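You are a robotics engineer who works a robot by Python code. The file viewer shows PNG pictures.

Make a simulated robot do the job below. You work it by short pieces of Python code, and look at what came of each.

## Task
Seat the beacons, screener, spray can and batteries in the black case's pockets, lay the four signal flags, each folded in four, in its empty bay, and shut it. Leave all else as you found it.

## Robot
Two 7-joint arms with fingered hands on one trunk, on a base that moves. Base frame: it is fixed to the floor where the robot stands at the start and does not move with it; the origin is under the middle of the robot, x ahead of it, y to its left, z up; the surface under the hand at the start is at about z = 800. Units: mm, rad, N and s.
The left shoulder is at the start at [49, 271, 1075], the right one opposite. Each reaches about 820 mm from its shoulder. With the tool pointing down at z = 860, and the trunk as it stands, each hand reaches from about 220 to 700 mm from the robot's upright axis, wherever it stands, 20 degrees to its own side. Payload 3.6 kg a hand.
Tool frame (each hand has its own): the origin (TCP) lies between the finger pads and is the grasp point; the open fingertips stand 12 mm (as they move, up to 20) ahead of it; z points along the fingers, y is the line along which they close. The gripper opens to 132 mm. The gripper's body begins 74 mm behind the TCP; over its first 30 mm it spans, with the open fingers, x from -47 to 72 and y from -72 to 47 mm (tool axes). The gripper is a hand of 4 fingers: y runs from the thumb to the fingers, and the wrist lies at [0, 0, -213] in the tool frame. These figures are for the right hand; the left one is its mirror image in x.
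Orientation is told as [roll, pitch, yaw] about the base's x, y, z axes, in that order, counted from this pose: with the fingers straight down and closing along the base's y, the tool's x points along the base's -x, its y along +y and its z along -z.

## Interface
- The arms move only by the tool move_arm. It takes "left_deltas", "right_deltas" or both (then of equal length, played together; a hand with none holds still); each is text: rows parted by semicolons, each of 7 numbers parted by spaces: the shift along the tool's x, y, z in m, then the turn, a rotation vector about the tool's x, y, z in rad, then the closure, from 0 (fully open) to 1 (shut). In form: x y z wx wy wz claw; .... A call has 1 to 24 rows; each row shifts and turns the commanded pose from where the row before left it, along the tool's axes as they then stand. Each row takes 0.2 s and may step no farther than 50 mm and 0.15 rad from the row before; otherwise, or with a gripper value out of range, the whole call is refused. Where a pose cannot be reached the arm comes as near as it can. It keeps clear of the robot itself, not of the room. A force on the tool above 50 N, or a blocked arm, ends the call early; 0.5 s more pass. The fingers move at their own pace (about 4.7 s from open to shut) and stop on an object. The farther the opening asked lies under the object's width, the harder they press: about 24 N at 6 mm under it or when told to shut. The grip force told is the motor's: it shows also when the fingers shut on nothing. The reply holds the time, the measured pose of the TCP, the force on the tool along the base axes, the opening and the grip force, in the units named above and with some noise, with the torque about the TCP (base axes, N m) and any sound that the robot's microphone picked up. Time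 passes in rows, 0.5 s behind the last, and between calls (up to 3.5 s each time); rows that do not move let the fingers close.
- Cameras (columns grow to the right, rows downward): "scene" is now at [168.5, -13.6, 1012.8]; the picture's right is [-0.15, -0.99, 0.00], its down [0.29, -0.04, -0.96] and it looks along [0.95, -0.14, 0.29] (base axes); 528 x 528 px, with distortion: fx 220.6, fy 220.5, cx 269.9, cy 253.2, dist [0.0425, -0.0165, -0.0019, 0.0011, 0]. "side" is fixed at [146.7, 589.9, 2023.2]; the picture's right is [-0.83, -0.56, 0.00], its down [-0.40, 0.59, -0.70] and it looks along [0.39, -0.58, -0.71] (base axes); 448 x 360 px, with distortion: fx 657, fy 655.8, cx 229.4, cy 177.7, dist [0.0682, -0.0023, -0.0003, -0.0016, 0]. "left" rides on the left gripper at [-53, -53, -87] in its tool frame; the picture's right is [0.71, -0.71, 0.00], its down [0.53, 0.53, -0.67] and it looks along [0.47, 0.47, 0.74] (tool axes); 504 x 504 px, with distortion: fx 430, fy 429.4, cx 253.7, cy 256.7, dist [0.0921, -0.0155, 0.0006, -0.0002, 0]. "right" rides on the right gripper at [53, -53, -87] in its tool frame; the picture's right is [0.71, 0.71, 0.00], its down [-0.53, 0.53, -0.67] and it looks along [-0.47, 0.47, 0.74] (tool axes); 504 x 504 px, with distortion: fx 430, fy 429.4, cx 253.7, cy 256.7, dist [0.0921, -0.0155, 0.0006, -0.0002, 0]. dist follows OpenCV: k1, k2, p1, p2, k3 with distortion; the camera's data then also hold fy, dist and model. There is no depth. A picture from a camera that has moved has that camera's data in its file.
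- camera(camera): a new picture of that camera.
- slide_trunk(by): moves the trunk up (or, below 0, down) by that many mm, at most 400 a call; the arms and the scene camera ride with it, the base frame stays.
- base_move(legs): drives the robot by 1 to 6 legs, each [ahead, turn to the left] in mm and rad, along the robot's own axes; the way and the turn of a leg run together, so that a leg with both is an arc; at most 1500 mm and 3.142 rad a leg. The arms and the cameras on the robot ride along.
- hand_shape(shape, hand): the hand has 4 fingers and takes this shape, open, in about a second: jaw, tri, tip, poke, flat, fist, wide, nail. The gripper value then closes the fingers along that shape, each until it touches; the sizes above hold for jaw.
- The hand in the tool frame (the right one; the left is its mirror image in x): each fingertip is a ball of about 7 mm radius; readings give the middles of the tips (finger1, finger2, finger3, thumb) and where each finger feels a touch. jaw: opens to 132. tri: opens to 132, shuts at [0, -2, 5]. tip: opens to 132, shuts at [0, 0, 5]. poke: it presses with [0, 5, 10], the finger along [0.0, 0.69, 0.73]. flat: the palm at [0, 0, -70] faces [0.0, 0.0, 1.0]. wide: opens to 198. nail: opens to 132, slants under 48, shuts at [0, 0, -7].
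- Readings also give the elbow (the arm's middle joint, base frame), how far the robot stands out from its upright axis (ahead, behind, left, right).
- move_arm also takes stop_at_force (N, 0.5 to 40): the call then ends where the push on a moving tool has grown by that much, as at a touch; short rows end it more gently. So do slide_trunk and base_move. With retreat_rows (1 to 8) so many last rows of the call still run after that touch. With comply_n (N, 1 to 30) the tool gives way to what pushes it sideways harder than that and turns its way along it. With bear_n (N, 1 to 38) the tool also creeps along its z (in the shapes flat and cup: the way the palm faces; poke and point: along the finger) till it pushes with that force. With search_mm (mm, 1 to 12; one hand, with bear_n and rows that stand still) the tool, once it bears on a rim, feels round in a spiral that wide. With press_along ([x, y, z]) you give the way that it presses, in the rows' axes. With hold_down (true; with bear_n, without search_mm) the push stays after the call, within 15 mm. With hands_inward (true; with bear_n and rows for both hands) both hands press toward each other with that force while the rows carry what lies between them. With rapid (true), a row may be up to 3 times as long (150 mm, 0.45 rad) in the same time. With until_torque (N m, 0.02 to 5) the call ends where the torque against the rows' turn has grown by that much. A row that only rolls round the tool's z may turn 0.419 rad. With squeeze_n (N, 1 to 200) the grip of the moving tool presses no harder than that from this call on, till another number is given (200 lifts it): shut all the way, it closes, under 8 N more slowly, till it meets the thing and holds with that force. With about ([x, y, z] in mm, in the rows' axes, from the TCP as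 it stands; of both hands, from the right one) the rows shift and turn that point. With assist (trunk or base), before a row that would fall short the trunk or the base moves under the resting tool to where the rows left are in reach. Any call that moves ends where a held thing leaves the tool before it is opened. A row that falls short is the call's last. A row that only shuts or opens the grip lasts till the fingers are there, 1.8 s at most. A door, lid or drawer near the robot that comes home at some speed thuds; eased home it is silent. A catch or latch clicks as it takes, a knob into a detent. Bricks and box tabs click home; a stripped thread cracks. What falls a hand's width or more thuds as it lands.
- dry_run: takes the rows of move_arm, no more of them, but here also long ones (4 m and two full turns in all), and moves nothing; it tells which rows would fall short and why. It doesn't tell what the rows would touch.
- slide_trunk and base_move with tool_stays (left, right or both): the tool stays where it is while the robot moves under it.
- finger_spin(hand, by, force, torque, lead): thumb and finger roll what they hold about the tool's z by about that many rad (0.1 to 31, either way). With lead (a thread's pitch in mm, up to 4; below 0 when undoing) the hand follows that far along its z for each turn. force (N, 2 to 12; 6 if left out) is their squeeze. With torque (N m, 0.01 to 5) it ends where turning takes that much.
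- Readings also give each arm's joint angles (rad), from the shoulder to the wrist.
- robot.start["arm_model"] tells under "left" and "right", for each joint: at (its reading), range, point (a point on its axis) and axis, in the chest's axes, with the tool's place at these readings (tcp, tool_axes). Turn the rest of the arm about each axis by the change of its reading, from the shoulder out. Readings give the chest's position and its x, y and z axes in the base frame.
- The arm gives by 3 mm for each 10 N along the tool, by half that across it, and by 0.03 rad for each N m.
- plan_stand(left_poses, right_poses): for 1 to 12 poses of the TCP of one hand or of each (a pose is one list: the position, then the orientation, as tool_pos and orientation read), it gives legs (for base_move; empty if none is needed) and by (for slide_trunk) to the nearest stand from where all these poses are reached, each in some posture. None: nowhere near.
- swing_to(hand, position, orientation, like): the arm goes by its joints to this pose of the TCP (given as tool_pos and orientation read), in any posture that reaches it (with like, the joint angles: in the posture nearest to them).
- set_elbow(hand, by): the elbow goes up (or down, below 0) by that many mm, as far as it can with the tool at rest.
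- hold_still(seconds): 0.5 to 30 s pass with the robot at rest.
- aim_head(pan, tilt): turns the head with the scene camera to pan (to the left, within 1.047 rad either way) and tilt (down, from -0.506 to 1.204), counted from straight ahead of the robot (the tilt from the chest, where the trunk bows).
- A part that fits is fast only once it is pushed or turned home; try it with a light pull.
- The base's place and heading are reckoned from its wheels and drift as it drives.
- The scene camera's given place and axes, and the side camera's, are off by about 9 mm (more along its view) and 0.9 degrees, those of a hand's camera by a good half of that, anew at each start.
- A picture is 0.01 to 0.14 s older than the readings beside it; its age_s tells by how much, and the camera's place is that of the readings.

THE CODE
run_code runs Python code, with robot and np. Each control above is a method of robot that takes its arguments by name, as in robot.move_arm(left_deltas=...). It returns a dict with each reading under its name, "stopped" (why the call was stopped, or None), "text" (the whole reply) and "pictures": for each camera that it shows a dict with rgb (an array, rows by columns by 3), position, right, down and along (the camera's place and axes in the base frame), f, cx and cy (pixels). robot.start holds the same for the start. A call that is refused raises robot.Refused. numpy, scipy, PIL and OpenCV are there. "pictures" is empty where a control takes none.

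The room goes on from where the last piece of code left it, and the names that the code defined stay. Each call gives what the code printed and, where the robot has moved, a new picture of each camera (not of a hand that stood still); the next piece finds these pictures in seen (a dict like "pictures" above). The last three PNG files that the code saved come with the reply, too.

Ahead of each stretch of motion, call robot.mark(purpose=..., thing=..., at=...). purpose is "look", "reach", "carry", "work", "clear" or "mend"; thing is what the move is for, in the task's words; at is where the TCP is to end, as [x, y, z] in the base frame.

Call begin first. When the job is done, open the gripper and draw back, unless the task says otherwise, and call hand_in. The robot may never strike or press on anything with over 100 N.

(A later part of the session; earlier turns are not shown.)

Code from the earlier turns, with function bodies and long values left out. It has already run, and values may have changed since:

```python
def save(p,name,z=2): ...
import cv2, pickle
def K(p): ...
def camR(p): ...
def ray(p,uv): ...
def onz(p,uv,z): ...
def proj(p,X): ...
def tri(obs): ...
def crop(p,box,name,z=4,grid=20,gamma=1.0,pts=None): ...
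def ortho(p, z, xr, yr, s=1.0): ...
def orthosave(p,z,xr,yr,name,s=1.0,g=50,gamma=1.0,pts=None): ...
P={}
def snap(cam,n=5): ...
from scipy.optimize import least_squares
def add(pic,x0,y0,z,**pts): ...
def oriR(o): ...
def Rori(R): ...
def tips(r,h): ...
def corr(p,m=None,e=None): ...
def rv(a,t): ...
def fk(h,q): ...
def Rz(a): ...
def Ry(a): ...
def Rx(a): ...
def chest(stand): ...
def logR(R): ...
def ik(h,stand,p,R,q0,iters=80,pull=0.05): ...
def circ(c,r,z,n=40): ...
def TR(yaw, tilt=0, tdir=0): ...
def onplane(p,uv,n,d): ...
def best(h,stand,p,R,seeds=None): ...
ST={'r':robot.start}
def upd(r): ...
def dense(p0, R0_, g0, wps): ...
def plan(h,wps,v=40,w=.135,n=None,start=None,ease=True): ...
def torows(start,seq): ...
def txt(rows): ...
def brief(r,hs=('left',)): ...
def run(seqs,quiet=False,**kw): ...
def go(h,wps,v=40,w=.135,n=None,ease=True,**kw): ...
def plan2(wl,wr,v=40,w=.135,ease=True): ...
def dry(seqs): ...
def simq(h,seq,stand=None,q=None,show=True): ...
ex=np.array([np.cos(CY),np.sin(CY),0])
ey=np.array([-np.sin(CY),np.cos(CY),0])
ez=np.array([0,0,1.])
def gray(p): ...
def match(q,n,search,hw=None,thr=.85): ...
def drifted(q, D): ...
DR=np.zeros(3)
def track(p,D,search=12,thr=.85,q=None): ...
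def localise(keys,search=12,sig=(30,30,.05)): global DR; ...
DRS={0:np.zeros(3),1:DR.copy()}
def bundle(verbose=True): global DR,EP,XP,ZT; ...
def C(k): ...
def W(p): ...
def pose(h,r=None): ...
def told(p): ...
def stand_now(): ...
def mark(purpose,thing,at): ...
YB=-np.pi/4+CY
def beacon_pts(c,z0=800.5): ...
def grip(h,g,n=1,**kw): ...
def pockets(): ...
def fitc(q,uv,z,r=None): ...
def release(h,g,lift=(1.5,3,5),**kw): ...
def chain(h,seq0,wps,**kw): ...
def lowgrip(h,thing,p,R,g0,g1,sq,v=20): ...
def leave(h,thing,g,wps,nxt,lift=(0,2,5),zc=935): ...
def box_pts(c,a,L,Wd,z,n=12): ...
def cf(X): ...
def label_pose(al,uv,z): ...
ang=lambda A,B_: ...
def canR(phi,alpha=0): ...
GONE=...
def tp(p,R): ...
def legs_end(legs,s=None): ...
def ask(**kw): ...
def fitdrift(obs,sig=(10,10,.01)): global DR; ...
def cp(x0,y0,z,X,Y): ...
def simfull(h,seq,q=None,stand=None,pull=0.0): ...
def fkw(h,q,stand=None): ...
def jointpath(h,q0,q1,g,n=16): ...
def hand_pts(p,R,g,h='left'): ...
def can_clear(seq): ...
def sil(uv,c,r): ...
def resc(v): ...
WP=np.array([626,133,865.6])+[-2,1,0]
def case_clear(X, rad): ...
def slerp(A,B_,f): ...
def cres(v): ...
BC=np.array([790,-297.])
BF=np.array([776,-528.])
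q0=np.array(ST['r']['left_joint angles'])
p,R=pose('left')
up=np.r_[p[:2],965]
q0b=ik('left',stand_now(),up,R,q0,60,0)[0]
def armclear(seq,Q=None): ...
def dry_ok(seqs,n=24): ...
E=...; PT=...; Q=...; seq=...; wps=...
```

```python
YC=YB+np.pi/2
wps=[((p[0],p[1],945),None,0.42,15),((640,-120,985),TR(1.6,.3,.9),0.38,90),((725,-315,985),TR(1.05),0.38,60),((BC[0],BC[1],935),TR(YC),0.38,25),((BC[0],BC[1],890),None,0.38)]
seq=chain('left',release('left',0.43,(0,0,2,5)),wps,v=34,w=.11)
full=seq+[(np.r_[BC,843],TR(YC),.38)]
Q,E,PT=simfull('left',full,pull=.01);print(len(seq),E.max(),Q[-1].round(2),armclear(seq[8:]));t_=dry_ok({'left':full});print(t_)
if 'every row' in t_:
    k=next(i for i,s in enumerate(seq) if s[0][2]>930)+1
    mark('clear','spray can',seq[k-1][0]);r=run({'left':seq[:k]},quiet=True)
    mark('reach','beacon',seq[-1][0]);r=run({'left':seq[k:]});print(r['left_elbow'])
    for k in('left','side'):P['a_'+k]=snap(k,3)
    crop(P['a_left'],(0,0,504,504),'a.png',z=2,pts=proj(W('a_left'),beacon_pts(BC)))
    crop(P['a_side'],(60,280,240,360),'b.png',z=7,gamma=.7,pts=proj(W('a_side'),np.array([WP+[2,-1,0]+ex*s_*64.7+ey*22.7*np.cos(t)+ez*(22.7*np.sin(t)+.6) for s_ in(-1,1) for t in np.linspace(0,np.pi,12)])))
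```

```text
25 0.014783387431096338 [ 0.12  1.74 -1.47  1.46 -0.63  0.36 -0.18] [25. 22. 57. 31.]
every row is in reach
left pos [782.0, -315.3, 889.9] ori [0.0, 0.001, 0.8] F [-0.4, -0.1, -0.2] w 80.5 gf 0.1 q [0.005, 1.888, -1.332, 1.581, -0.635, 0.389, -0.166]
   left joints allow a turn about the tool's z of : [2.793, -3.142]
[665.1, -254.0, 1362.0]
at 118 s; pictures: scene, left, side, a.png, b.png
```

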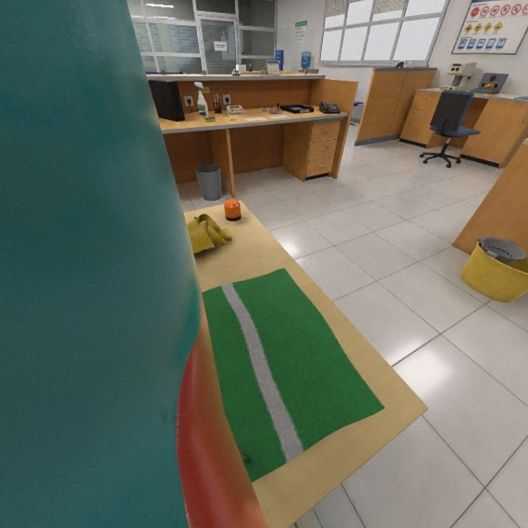

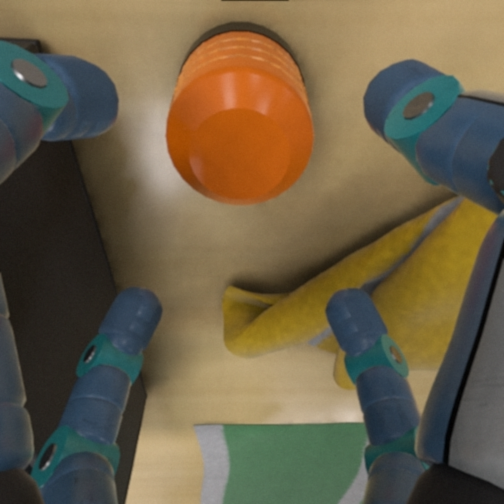

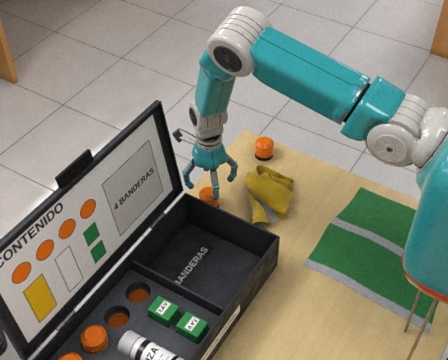

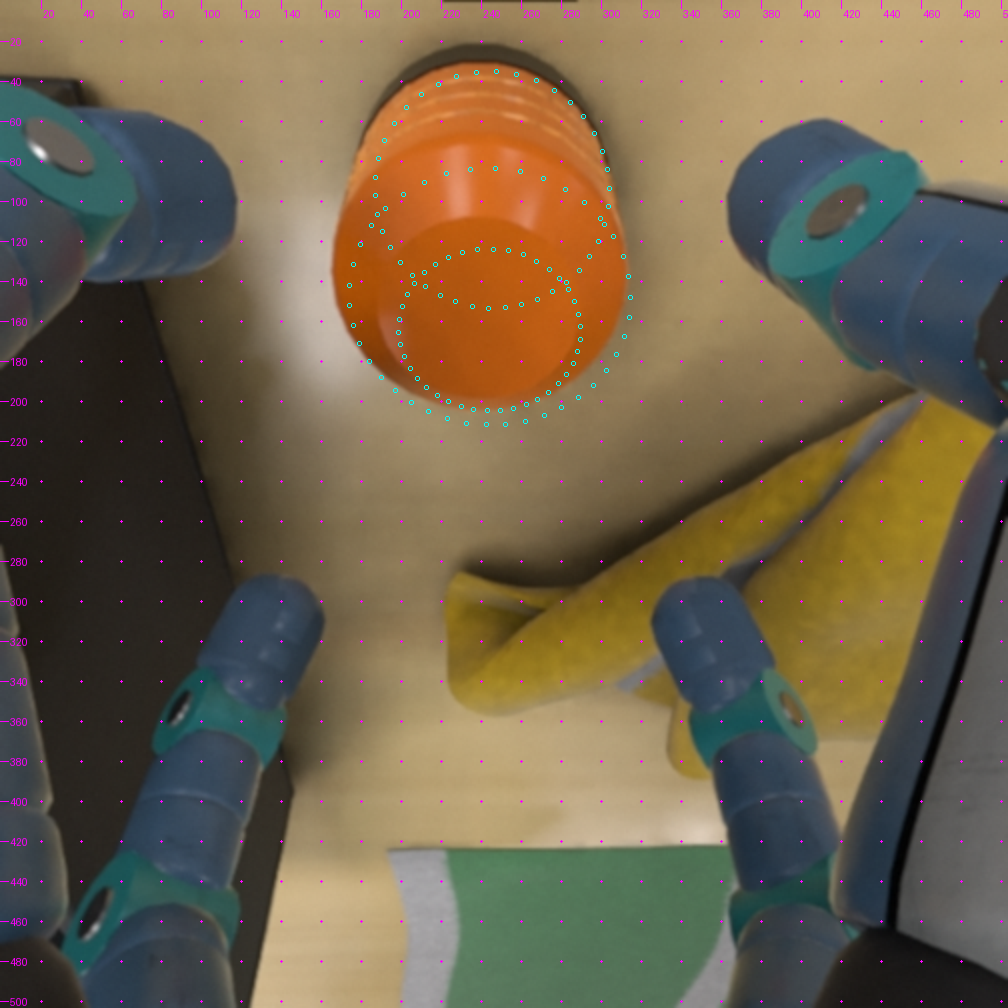

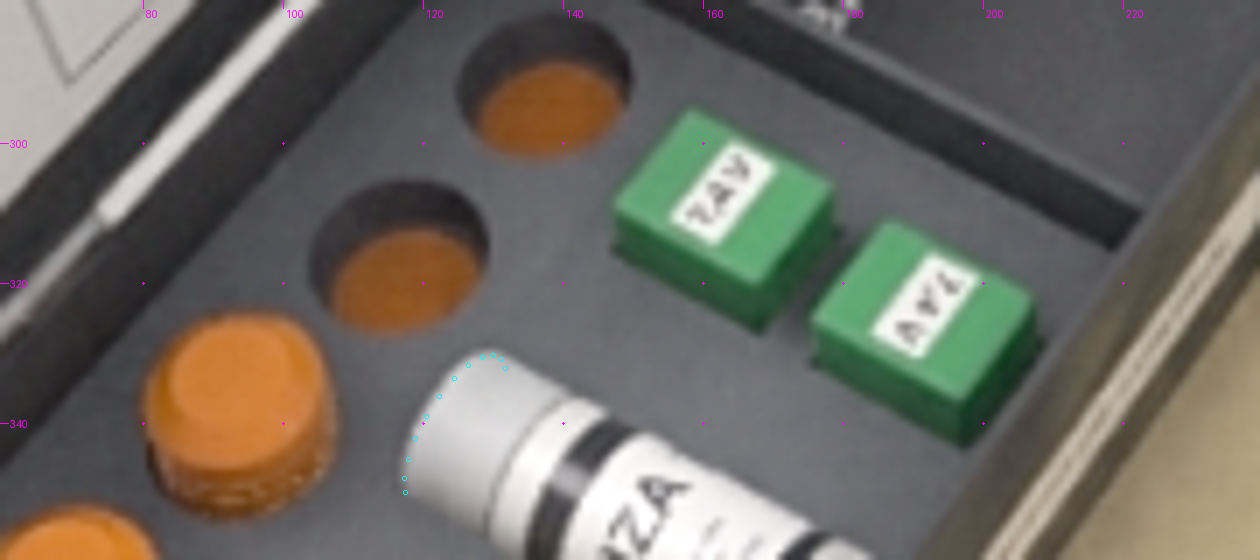

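```python
def fit_beacon(pic,c0):
    al=W(pic);a=pic['rgb'].astype(float);a=cv2.GaussianBlur(a,(0,0),1)
    m=((a[...,0]-a[...,1])/(a[...,0]+10)>.33)&(a[...,0]>70)
    n,lab,stt,cen=cv2.connectedComponentsWithStats(m.astype(np.uint8));u=proj(al,np.r_[c0,846]);i=lab[int(u[1]),int(u[0])]
    cnt=max(cv2.findContours((lab==i).astype(np.uint8),cv2.RETR_EXTERNAL,cv2.CHAIN_APPROX_NONE)[0],key=len)[:,0].astype(float)
    dirs=np.c_[np.cos(np.linspace(0,2*np.pi,24,endpoint=False)),np.sin(np.linspace(0,2*np.pi,24,endpoint=False))];sup=(cnt@dirs.T).max(0)+.5
    def res(v):
        z0=800.5+v[2];X=np.r_[circ(v[:2],24.2,z0+8.5,60),circ(v[:2],24.2,z0+46,60),circ(v[:2],15.5,z0+54,60)]
        return (proj(al,X)@dirs.T).max(0)-sup
    s=least_squares(res,np.r_[c0,0],loss='soft_l1');print('beacon',s.x.round(1),'res',np.abs(s.fun).max().round(1));return s.x
fb=fit_beacon(P['a_left'],BC)
```

```text
beacon [ 795.1 -295.1    1.8] res 0.8
at 118 s; pictures: none, as the robot has not moved
```

```python
r=lowgrip('left','beacon',(fb[0],fb[1],846),TR(YC),0.45,0.75,14)
gz=pose('left')[0][2]-800.5-2;print('grip height',gz)
YD=YB+np.pi
tgt=np.r_[XP['p3'][:2]+[-5,1],876+gz]
wps=[((fb[0]-10,fb[1]-3,975),None,None,50),((700,-270,990),TR(1.3),None,60),((700,-60,990),TR(YD),None,80),((tgt[0]-8,tgt[1]-5,985),None,None,40),(tgt,TR(YD),None)]
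seq=plan('left',wps,v=38,w=.12);Q,E,PT=simfull('left',seq,pull=.01);print(len(seq),E.max(),Q[-1].round(2),PT[-1,3].round(0),armclear(seq[4:-5]));t_=dry_ok({'left':seq});print(t_)
if 44<r['left_grip_width']<50 and 'every row' in t_ and armclear(seq[4:-5])[[1,3]].min()>10:
    mark('carry','beacon',tgt-[0,0,28])
    r=run({'left':seq})
    P['a_left']=snap('left',3);p=pose('left')[0];print(p)
    crop(P['a_left'],(110,0,400,150),'a.png',z=5,grid=10,gamma=.5,pts=proj(W('a_left'),np.r_[circ(p,26,868),circ(p,25.1,p[2]-gz)]))
```

```text
left pos [786.9, -314.1, 845.9] ori [0.002, 0.003, 0.81] F [-0.5, -0.1, -0.2] w 45.1 gf 13.6 q [0.01, 1.751, -1.335, 1.452, -0.674, 0.384, -0.148]
   left_mean force : [-0.34, -0.09, -0.23]
   left_touch : [[-22.9, -0.6, 4.9], [0.0, 25.1, 5.1], [24.6, 0.3, 4.7], [1.3, -24.4, 4.5]]
   right_mean force : [-0.06, 0.04, -0.11]
   left joints allow a turn about the tool's z of : [3.142, -3.84]
tips [[-26.9, -0.4, 5.2], [0.3, 27.9, 5.1], [28.3, -0.1, 4.7], [0.1, -27.6, 4.7]]
grip height 43.39999999999998
23 0.20605622684100788 [-0.59  1.49 -1.98  1.1   1.29  1.04 -0.51] [ 652. -136. 1272.] [ 67.  31. 125.  58.]
every row is in reach
left pos [742.4, 86.4, 920.2] ori [-0.004, 0.004, 2.37] F [0.0, -0.3, -0.9] w 45.1 gf 14.0 q [-0.478, 1.477, -2.169, 1.122, 1.389, 1.086, -0.541]
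   left_touch : [[-23.4, -0.2, 4.9], [-0.3, 25.4, 5.3], [25.5, 1.0, 4.6], [0.8, -24.0, 4.6]]
   left joints allow a turn about the tool's z of : [2.443, -3.491]
[737.703 103.544 920.2  ]
at 125 s; pictures: scene, left, side, a.png
```

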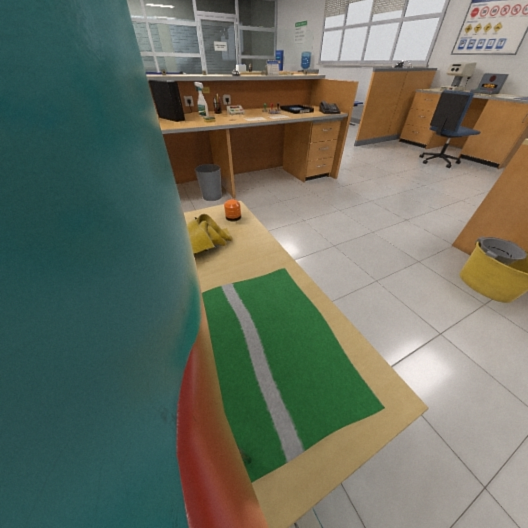

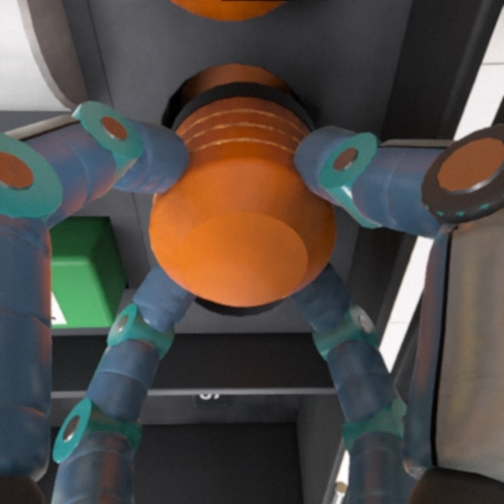

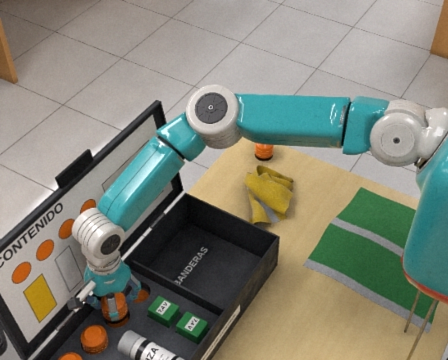

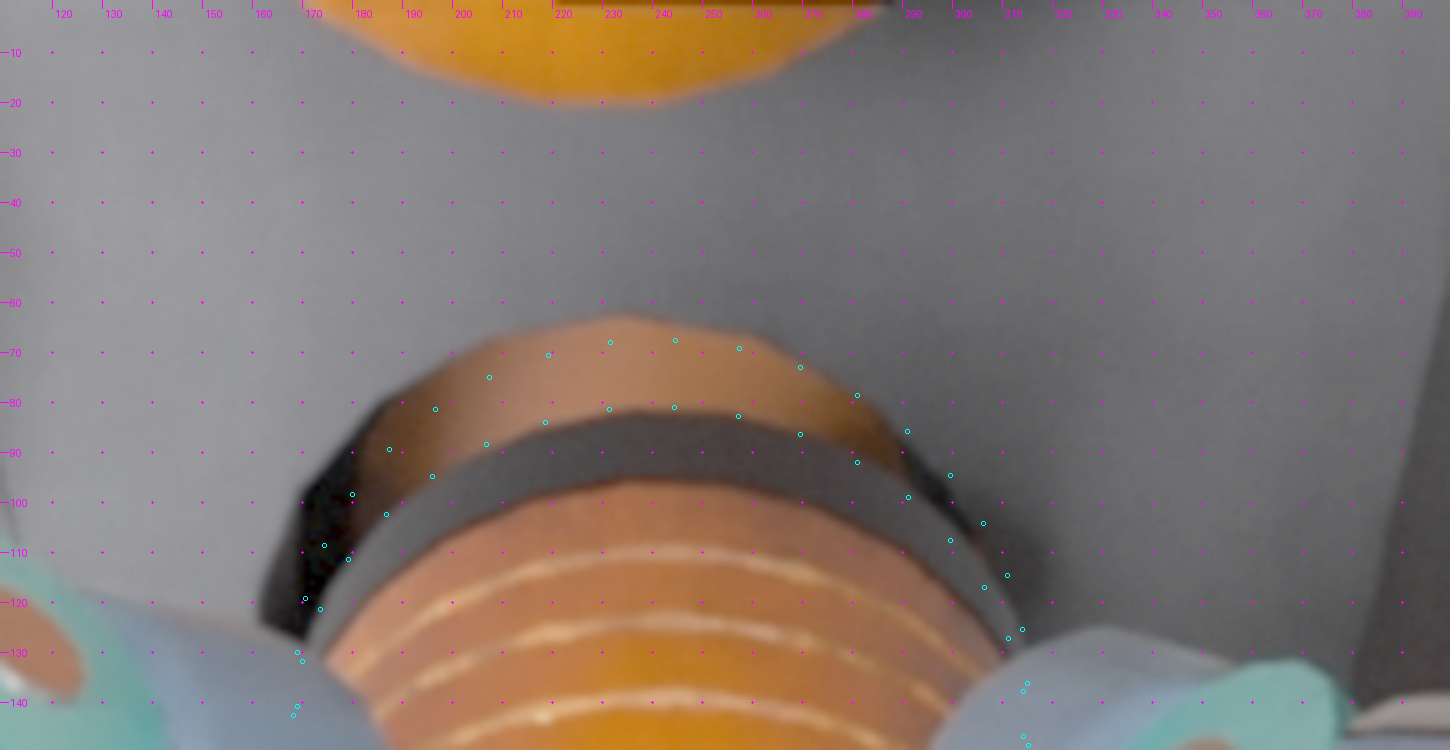

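```python
def align_beacon(rim,foot):
    al=W('a_left');p,R=pose('left')
    def fz(uv,r,z0):
        s=least_squares(lambda v:np.r_[np.linalg.norm(onz(al,uv,v[2])[:,:2]-v[:2],axis=1)-r,(v[2]-z0)/12],np.r_[p[:2],z0]);return s.x
    a=fz(rim,26.1,867);b=fz(foot,25.1,p[2]-gz);print(a.round(1),b.round(1));return a[:2]-b[:2]
dxy=align_beacon([(234,62.3),(260,66),(283,79),(299,98),(208,67),(186,80),(170,97.5),(161,121)],[(220,84),(240,81.5),(260,83),(280,91),(297,103),(310,120),(200,91),(185,104),(172,124)]);print(dxy)
if np.abs(dxy).max()<5:
    p,R=pose('left');t=p+np.r_[dxy,0]
    r=go('left',[(t+[0,0,-4],None,None,0),((t[0],t[1],882),None,None)],v=5,stop_at_force=3)
    print(pose('left')[0],pose('left')[0][2]-gz,r['left_wrist_torque'])
```

```text
[735.5 105.3 869.3] [737.9 104.6 879.6]
[-2.384  0.661]
STOPPED: stopped in row 9 (left hand): the force on the tool changed by as much as was asked; the commanded pose now lies on the row's line, as far along as the tool got
left pos [740.7, 87.0, 891.0] ori [-0.005, 0.004, 2.37] F [-0.1, -0.5, 0.1] w 45.5 gf 13.7 q [-0.478, 1.41, -2.142, 1.056, 1.398, 1.047, -0.522]
   left_touch : [[-23.6, 0.8, 4.8], [-0.7, 25.1, 5.0], [24.9, 0.6, 4.8], [1.0, -23.1, 4.2]]
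   left joints allow a turn about the tool's z of : [2.443, -3.491]
   stopped in row 9 (left hand) : the force on the tool changed by as much as was asked; the commanded pose now lies on the row's line, as far along as the tool got
  off target left [ 0.7 -0.1  9. ]
[735.985 104.092 891.   ] 847.6 [0.05, -0.05, 0.01]
at 128 s; pictures: scene, left, side
```

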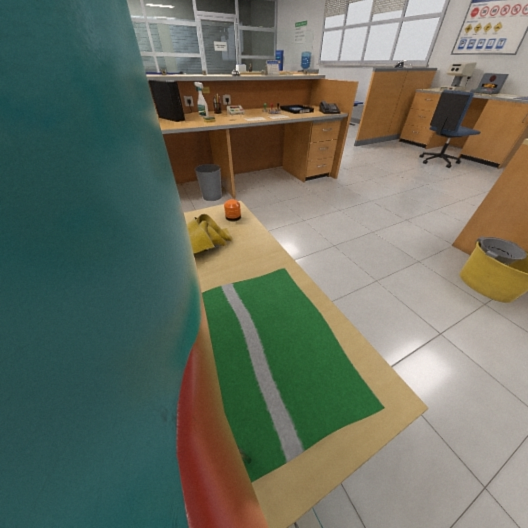

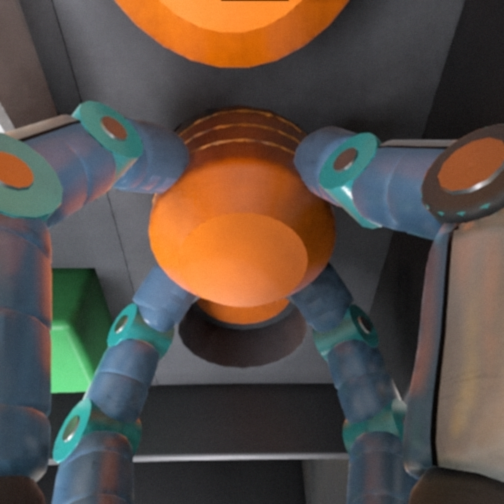

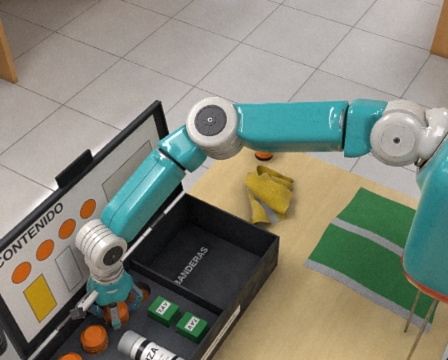

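```python
p,R=pose('left')
r=leave('left','beacon',0.56,[((p[0]-25,p[1]-50,975),None,0.52,30),((690,-230,985),TR(1.9),0.42,90),((BF[0]-10,BF[1]+20,960),TR(YD-.3),0.38,50),((BF[0],BF[1],893),None,0.38)],'beacon',zc=940)
print(r['left_elbow'])
for k in('left','side'):P['a_'+k]=snap(k,3)
P['y1_left']=P['a_left'];P['y1_left']['st']=2
fb=fit_beacon(P['a_left'],BF)
crop(P['a_left'],(0,0,504,504),'a.png',z=2,pts=proj(W('a_left'),beacon_pts(fb,800.5+fb[2])))
```

```text
dry: left hand would fall short: row 20, 21, 22, 23 (row 20: joint 1 at its end (1 is at the shoulder); short by 20.0 mm and 0.017 rad; another posture of the arm reaches the last pose; with assist the robot looks for a place from which the rows are in reach)
left fingertips at the last pose, as now bent (base frame): [[748.0, -522.0, 888.0], [737.0, -559.0, 888.0], [775.0, -570.0, 888.0], [785.0, -533.0, 888.0]]
Traceback (most recent call last):
  File "code70", line 4, in <module>
    print(r['left_elbow'])
          ~^^^^^^^^^^^^^^
TypeError: 'NoneType' object is not subscriptable
at 128 s; pictures: scene, side
```

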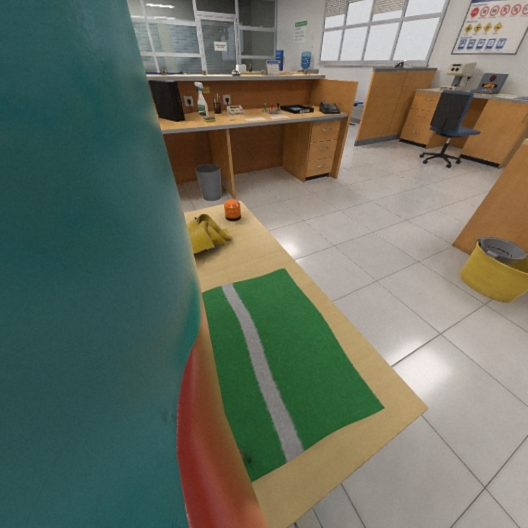

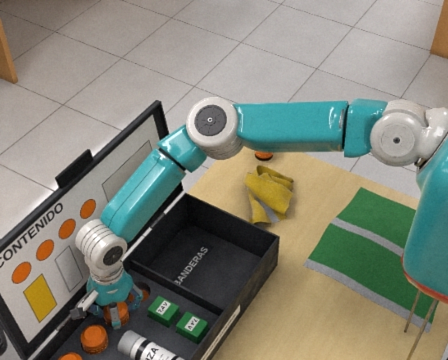

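```python
p,R=pose('left');good=[]
for mx,my,mz in [(640,-150,985),(690,-200,975),(740,-250,975),(640,-250,975)]:
  for tilt,td in[(0,0),(.25,.9),(.25,0),(.25,-.9)]:
    for ye in (YD-.3,):
      wps=[((p[0],p[1],940),None,0.56,15),((p[0]-25,p[1]-50,975),None,0.52,30),((mx,my,mz),TR(2.1,tilt,td),0.42,90),((BF[0]-10,BF[1]+20,950),TR(ye),0.38,50),((BF[0],BF[1],845),None,0.38)]
      seq=chain('left',release('left',0.56,(0,2,5)),wps)
      Q,E,PT=simfull('left',seq,pull=.01);t_=dry_ok({'left':seq})
      print(mx,my,tilt,td,len(seq),'err',E.max().round(0),'trav',np.abs(np.diff(Q,axis=0)).sum().round(1),Q[-1].round(2),armclear(seq[6:]),t_[:90])
```

```text
640 -150 0 0 25 err 269.0 trav 12.9 [-1.14  2.56  0.08  1.3   0.36  0.5   0.82] [ 52.  61. 113.  73.] left hand would fall short: row 20, 21, 22, 23, 24 (row 20: joint 1 at its end (1 is at th
640 -150 0.25 0.9 25 err 278.0 trav 15.0 [-1.14  2.44  0.3   1.34  2.85 -0.43 -1.91] [ 50.  62. 113.  75.] left hand would fall short: row 20, 21, 22, 23, 24 (row 20: joint 1 at its end (1 is at th
640 -150 0.25 0 25 err 278.0 trav 14.4 [-1.14  2.44  0.3   1.34  2.85 -0.43 -1.91] [ 48.  63. 112.  76.] left hand would fall short: row 20, 21, 22, 23, 24 (row 20: joint 1 at its end (1 is at th
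640 -150 0.25 -0.9 25 err 0.0 trav 11.2 [ 0.29  1.34 -0.82  1.13  1.61 -1.   -1.38] [ 45.  62. 112.  75.] every row is in reach
690 -200 0 0 24 err 269.0 trav 11.7 [-1.14  2.56  0.08  1.3   0.36  0.5   0.82] [ 49.  54. 110.  65.] every row is in reach
690 -200 0.25 0.9 24 err 0.0 trav 14.7 [ 0.15  1.23 -0.47  1.12  1.39 -1.15 -1.4 ] [ 44.  55. 107.  67.] every row is in reach
690 -200 0.25 0 24 err 278.0 trav 13.9 [-1.14  2.44  0.3   1.34  2.85 -0.43 -1.91] [ 45.  55. 107.  69.] every row is in reach
690 -200 0.25 -0.9 24 err 269.0 trav 14.0 [-1.14  2.56  0.08  1.3   0.36  0.5   0.82] [ 40.  54. 106.  68.] every row is in reach
740 -250 0 0 24 err 269.0 trav 11.4 [-1.14  2.56  0.08  1.3   0.36  0.5   0.82] [ 52.  24. 111.  48.] left hand would fall short: row 20, 21, 22, 23, 24 (row 20: joint 1 at its end (1 is at th
740 -250 0.25 0.9 24 err 269.0 trav 12.3 [-1.14  2.56  0.08  1.3   0.36  0.5   0.82] [ 46.  29. 109.  60.] left hand would fall short: row 20, 21, 22, 23, 24 (row 20: joint 1 at its end (1 is at th
740 -250 0.25 0 24 err 0.0 trav 14.0 [ 0.16  1.23 -0.48  1.12  1.39 -1.14 -1.4 ] [ 47.  30. 109.  62.] left hand would fall short: row 20, 21, 22, 23, 24 (row 20: joint 1 at its end (1 is at th
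740 -250 0.25 -0.9 24 err 269.0 trav 12.2 [-1.14  2.56  0.08  1.3   0.36  0.5   0.82] [ 43.  27. 108.  57.] left hand would fall short: row 20, 21, 22, 23, 24 (row 20: joint 1 at its end (1 is at th
640 -250 0 0 25 err 269.0 trav 13.2 [-1.14  2.56  0.08  1.3   0.36  0.5   0.82] [ 51.  58. 111.  70.] left hand would fall short: row 20, 21, 22, 23, 24 (row 20: joint 1 at its end (1 is at th
640 -250 0.25 0.9 25 err 278.0 trav 15.1 [-1.14  2.44  0.3   1.34  2.85 -0.43 -1.91] [ 45.  59. 110.  71.] left hand would fall short: row 20, 21, 22, 23, 24 (row 20: joint 1 at its end (1 is at th
640 -250 0.25 0 25 err 278.0 trav 14.9 [-1.14  2.44  0.3   1.34  2.85 -0.43 -1.91] [ 46.  60. 109.  72.] left hand would fall short: row 20, 21, 22, 23, 24 (row 20: joint 1 at its end (1 is at th
640 -250 0.25 -0.9 25 err 278.0 trav 13.7 [-1.14  2.44  0.3   1.34  2.85 -0.43 -1.91] [ 42.  59. 108.  71.] left hand would fall short: row 20, 21, 22, 23, 24 (row 20: joint 1 at its end (1 is at th
at 128 s; pictures: scene, side
```

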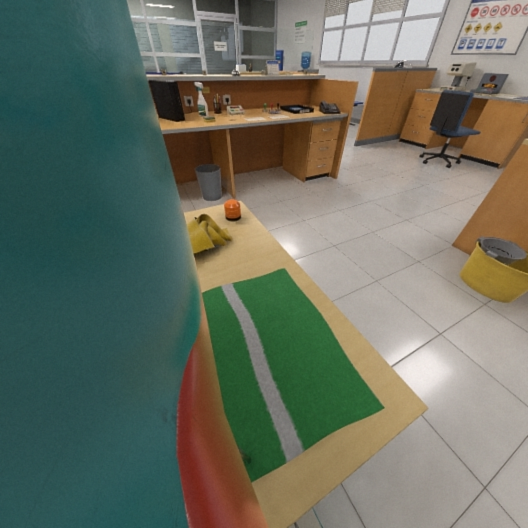

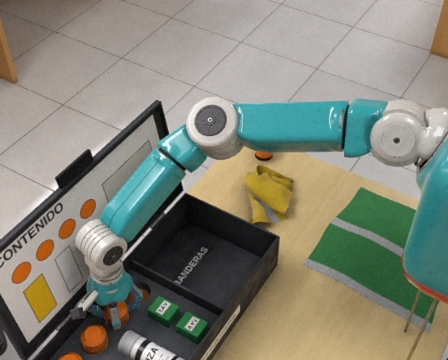

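```python
wps=[((p[0],p[1],940),None,0.56,15),((p[0]-25,p[1]-50,975),None,0.52,30),((640,-150,985),TR(2.1,.25,-.9),0.42,90),((BF[0]-10,BF[1]+20,950),TR(YD-.3),0.38,50),((BF[0],BF[1],893),None,0.38)]
seq=chain('left',release('left',0.56,(0,2,5)),wps);t_=dry_ok({'left':seq});print(len(seq),t_)
if 'every row' in t_:
    k=next(i for i,s in enumerate(seq) if s[0][2]>928)+1
    mark('clear','beacon',seq[k-1][0]);r=run({'left':seq[:k]},quiet=True)
    t_=dry_ok({'left':seq[k:]});print(t_)
    mark('reach','beacon',seq[-1][0]);r=run({'left':seq[k:]});print(r['left_elbow'])
    for k in('left','side'):P['a_'+k]=snap(k,3)
    P['y1_left']=P['a_left'];P['y1_left']['st']=2
    fb=fit_beacon(P['a_left'],BF)
    crop(P['a_left'],(0,0,504,504),'a.png',z=2,pts=proj(W('a_left'),beacon_pts(fb,800.5+fb[2])))
```

```text
24 every row is in reach
every row is in reach
left pos [761.4, -545.5, 892.9] ori [0.0, -0.003, 2.079] F [-0.6, 0.1, -0.3] w 80.1 gf 0.1 q [0.168, 1.393, -0.553, 1.258, 1.52, -1.148, -1.323]
   left joints allow a turn about the tool's z of : [1.571, -4.363]
[665.9, -299.9, 1227.7]
beacon [ 781.5 -524.6    0.5] res 1.3
at 135 s; pictures: scene, left, side, a.png
```

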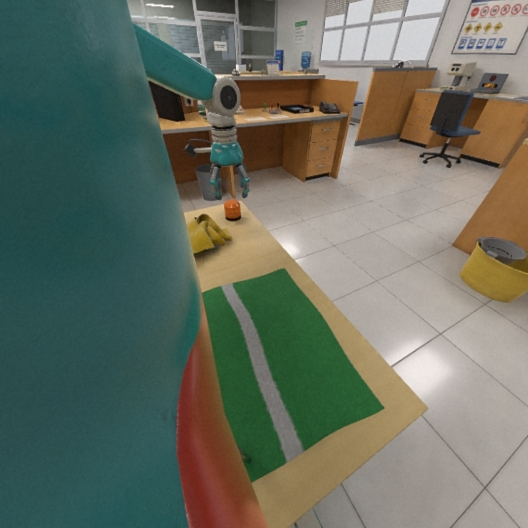

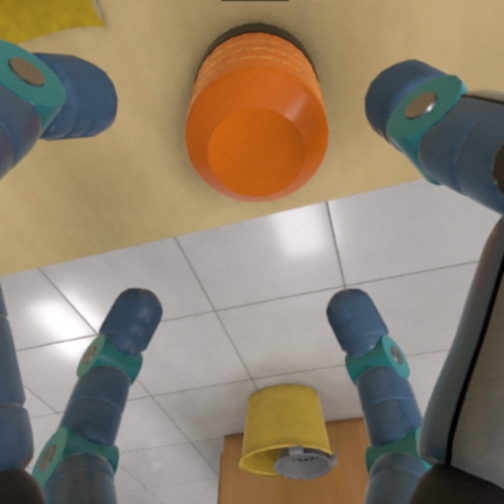

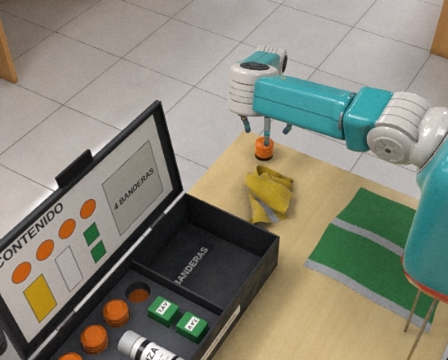

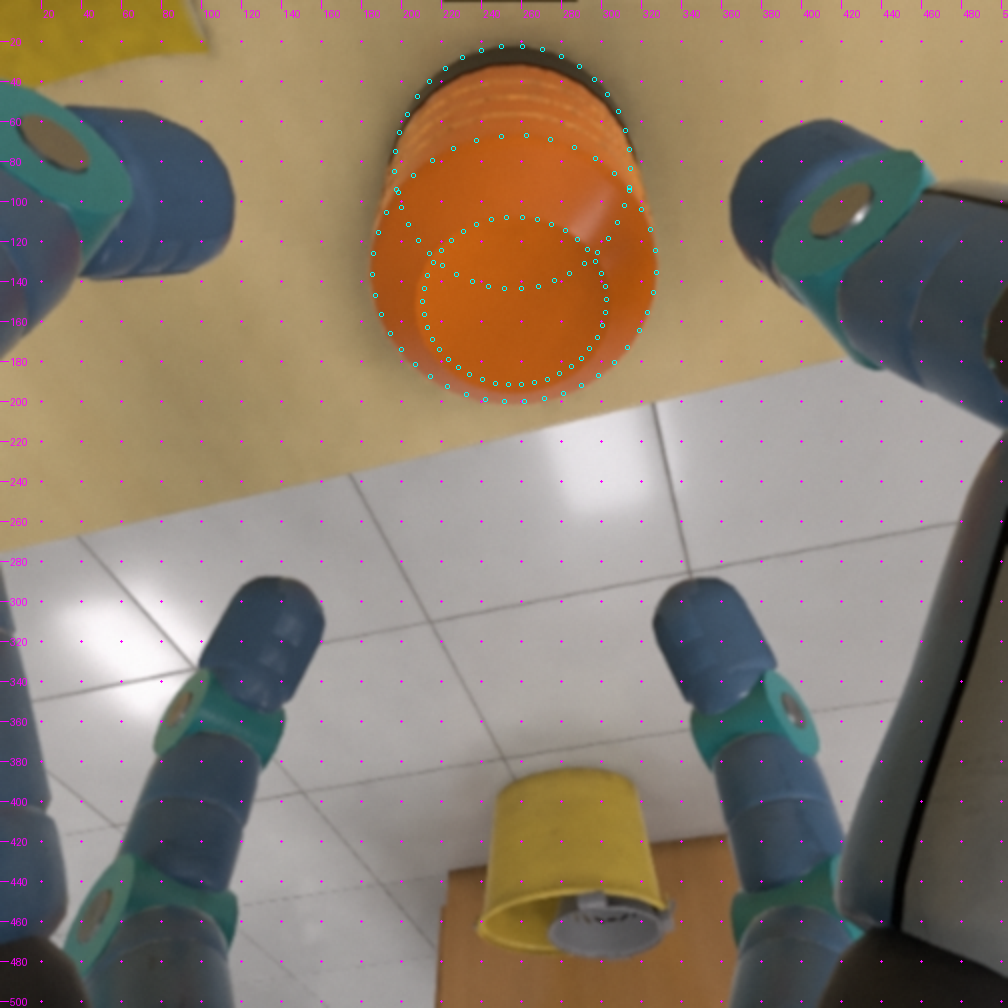

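```python
r=lowgrip('left','beacon',(fb[0],fb[1],845),TR(YD-.3),0.45,0.75,14)
gz=pose('left')[0][2]-800.5-.5;print('grip height',gz)
tgt=np.r_[np.array([736,104.1])+(XP['p4']-XP['p3'])[:2],876+gz]
for mx,my,mz in [(640,-170,985),(700,-220,985)]:
  for tilt,td in[(0,0),(.2,.9),(.2,-.9)]:
      wps=[((fb[0]-5,fb[1]+5,960),None,None,50),((mx,my,mz),TR(2.2,tilt,td),None,90),((tgt[0]-10,tgt[1]-12,985),TR(YD),None,40),(tgt,None,None),(tgt-[0,0,30],None,None)]
      seq=plan('left',wps,v=38,w=.12)
      Q,E,PT=simfull('left',seq,pull=.01);t_=dry_ok({'left':seq})
      print(mx,my,tilt,td,len(seq),'err',E.max().round(0),'trav',np.abs(np.diff(Q,axis=0)).sum().round(1),Q[-1].round(2),armclear(seq[3:-5]),t_[:90])
```

```text
left pos [766.6, -543.2, 843.9] ori [0.0, -0.005, 2.07] F [-0.2, -0.1, -0.2] w 44.4 gf 14.0 q [0.201, 1.271, -0.588, 1.103, 1.471, -1.103, -1.412]
   left_mean force : [-0.27, -0.21, -0.07]
   left_touch : [[-24.0, -0.6, 4.4], [0.3, 24.6, 4.5], [23.9, -0.1, 5.1], [0.2, -22.8, 4.6]]
   right_mean force : [0.14, -0.03, -0.07]
   left joints allow a turn about the tool's z of : [1.571, -4.363]
tips [[-27.6, 0.1, 3.7], [-0.1, 28.0, 5.7], [28.0, -0.5, 5.0], [-0.5, -27.5, 3.8]]
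grip height 42.89999999999998
640 -170 0 0 22 err 248.0 trav 13.2 [ 1.53  2.56 -2.56  1.43  2.3  -0.59 -2.46] [ 58.  67. 118.  75.] every row is in reach
640 -170 0.2 0.9 22 err 0.0 trav 13.3 [-0.57  1.62 -1.73  1.31  1.16  0.78 -0.5 ] [ 57.  69. 117.  79.] every row is in reach
640 -170 0.2 -0.9 22 err 0.0 trav 13.8 [-0.46  1.61 -1.87  1.3   1.21  0.81 -0.51] [ 55.  69. 115.  79.] every row is in reach
700 -220 0 0 21 err 248.0 trav 12.4 [ 1.53  2.56 -2.56  1.43  2.3  -0.59 -2.46] [ 62.  49. 120.  57.] every row is in reach
700 -220 0.2 0.9 21 err 248.0 trav 13.0 [ 1.53  2.56 -2.56  1.43  2.3  -0.59 -2.46] [ 59.  51. 119.  60.] every row is in reach
700 -220 0.2 -0.9 21 err 248.0 trav 13.1 [ 1.53  2.56 -2.56  1.43  2.3  -0.59 -2.46] [ 58.  50. 118.  60.] every row is in reach
at 137 s; pictures: scene, left, side
```

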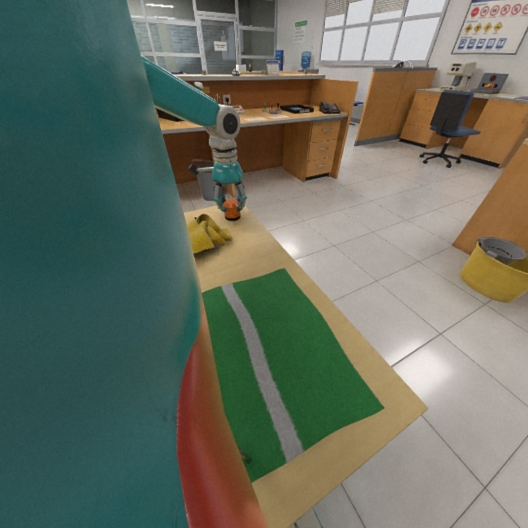

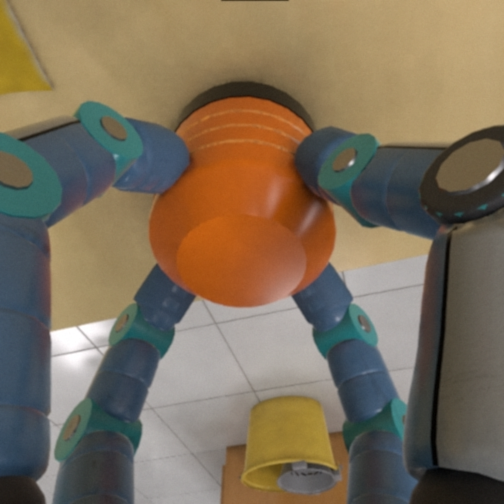

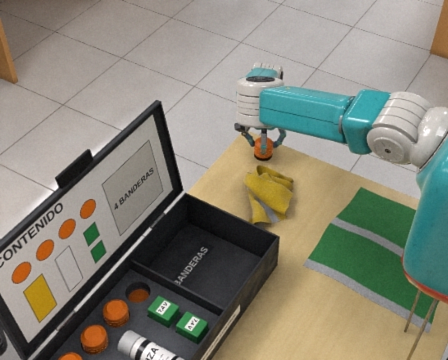

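```python
mark('carry','beacon',tgt-[0,0,28])
seq=plan('left',[((fb[0]-3,fb[1]+2,940),None,None,50),((665,-485,990),TR(YD-.75),None)],v=36);t_=dry_ok({'left':seq});print(t_)
if 'every row' in t_:
    r=run({'left':seq})
    r=upd(robot.base_move(legs=[[0,0.77]]));brief(r);print(np.round(stand_now(),3),pose('left')[0])
    CUR=3;DRS[3]=DR.copy()
    for k in ['scene','left','side']: P['t3_'+k]=snap(k,4);P['t3_'+k]['st']=3
    GONE|={'p3','wFR','wFL','canT','bfarT','bcaseT'}
    tr=localise(['t3_scene'],12)
    crop(P['t3_scene'],(100,0,528,400),'a.png',z=3,gamma=.7,pts=proj(W('t3_scene'),np.array([XP[n] for n in XP if n not in GONE])))
```

```text
every row is in reach
left pos [651.5, -498.5, 990.8] ori [0.0, 0.0, 1.625] F [-0.2, -0.2, -1.1] w 44.4 gf 14.0 q [-0.239, 1.925, -0.372, 1.957, 1.723, -0.883, -1.356]
   left_touch : [[-23.2, 0.6, 4.5], [-0.6, 24.8, 6.0], [23.5, 0.1, 4.6], [0.0, -23.1, 5.8]]
   left joints allow a turn about the tool's z of : [1.571, -4.363]
left pos [634.7, -49.9, 990.8] ori [0.002, 0.0, 2.398] F [-0.1, -0.1, -1.2] w 45.1 gf 13.8 q [-0.239, 1.925, -0.372, 1.951, 1.726, -0.885, -1.361]
   left_touch : [[-23.7, -0.4, 4.9], [-0.2, 24.6, 4.1], [24.2, -0.6, 4.6], [0.2, -23.1, 5.0]]
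[  68.444 -290.97    -0.702 1290.5  ] [634.255 -36.01  990.8  ]
t3_scene 13 med err [0.16 0.1 ] mean [-0.06 -0.09]
drift [ 1.3 -2.4] 0.022
at 142 s; pictures: scene, right, left, side, a.png
```

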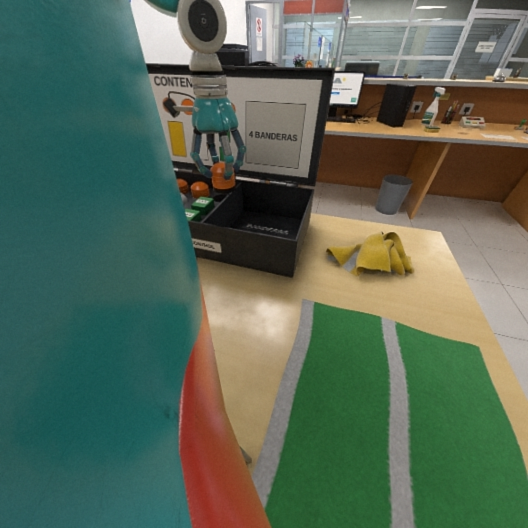

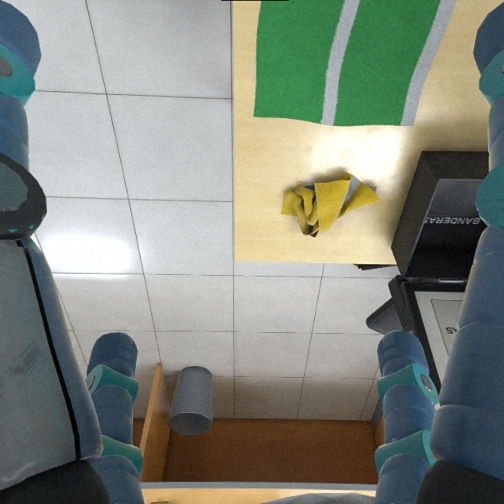

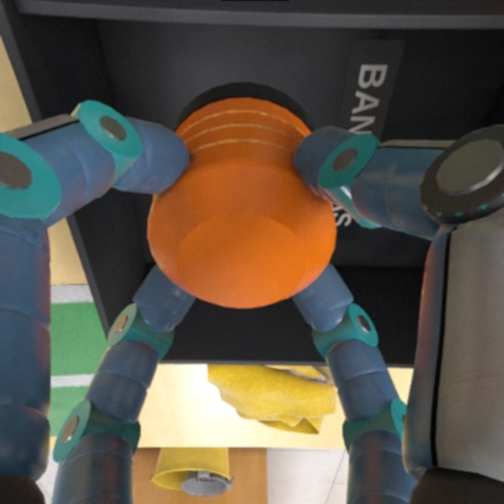

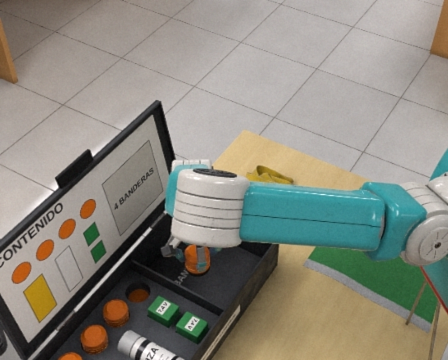

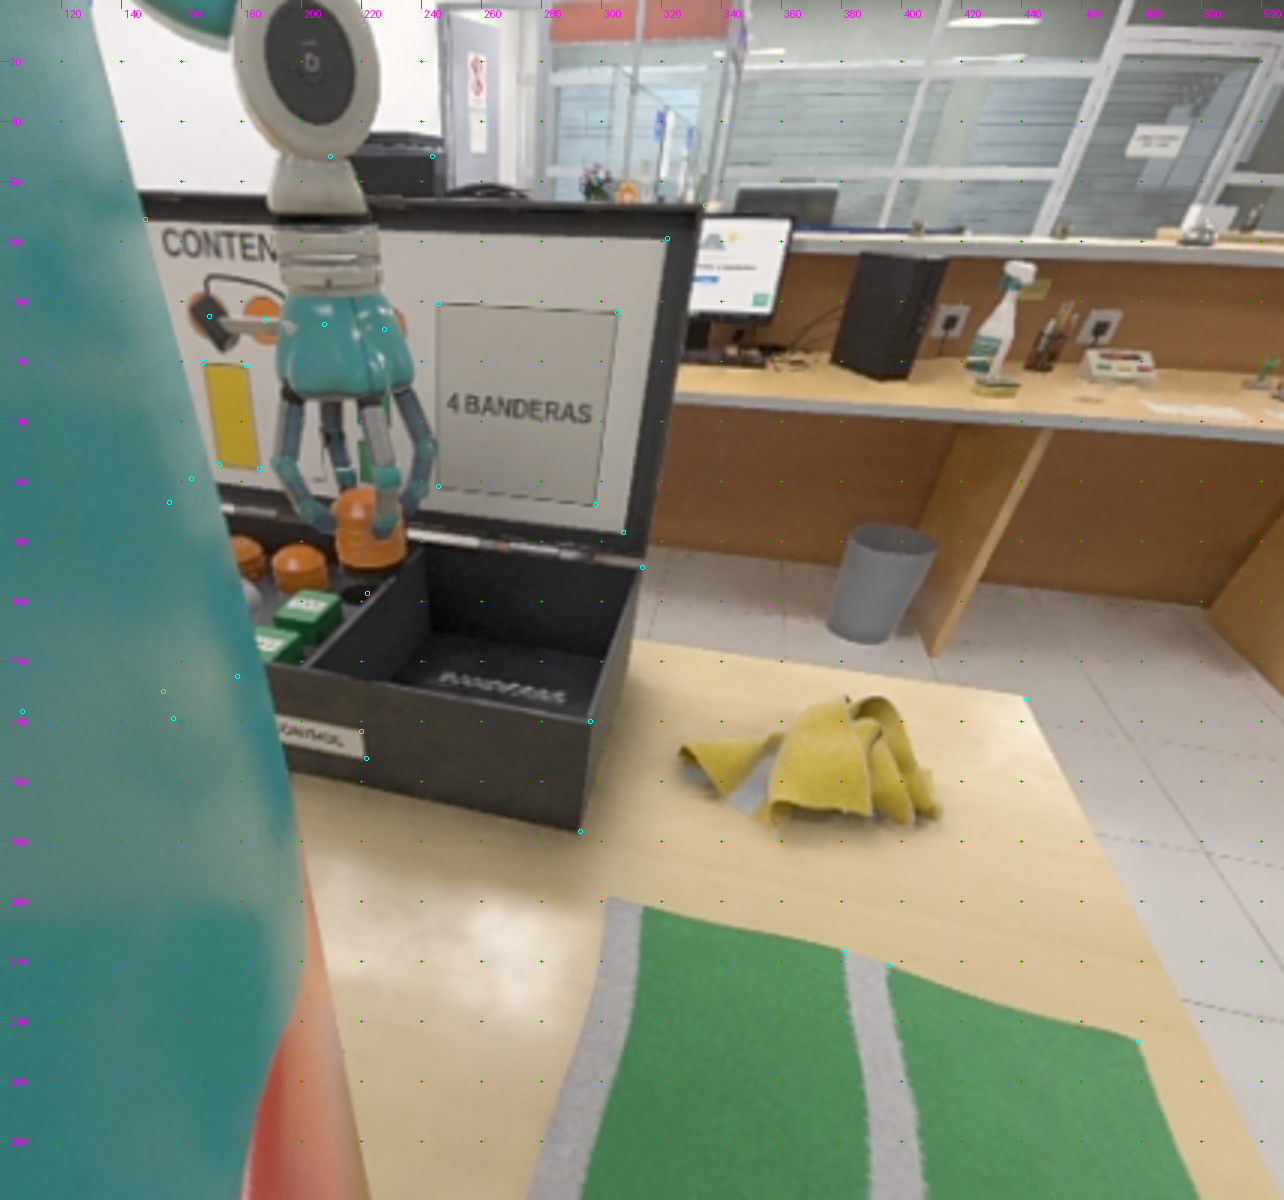

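```python
tgt=np.r_[XP['p4'][:2]+[-3,1],876+gz]
seq=plan('left',[((tgt[0]-5,tgt[1]-4,980),TR(YD),None,40),(tgt,None,None)],v=32);t_=dry_ok({'left':seq+[(tgt-[0,0,30],TR(YD),.75)]});print(t_)
if 'every row' in t_:
    r=run({'left':seq})
    P['a_left']=snap('left',3);p=pose('left')[0];print(p)
    crop(P['a_left'],(110,0,400,150),'a.png',z=5,grid=10,gamma=.5,pts=proj(W('a_left'),np.r_[circ(p,26,866),circ(p,25.1,p[2]-gz)]))
```

```text
every row is in reach
left pos [741.1, 19.9, 918.5] ori [0.0, 0.0, 2.381] F [-0.1, -0.4, -1.1] w 45.1 gf 14.1 q [0.049, 1.478, -0.459, 1.306, 1.588, -1.145, -1.834]
   left_touch : [[-23.1, 0.0, 4.4], [-0.5, 23.7, 4.2], [23.8, -0.3, 4.3], [0.2, -23.1, 4.8]]
   left joints allow a turn about the tool's z of : [1.047, -4.712]
[741.778  33.857 918.5  ]
at 144 s; pictures: scene, left, side, a.png
```

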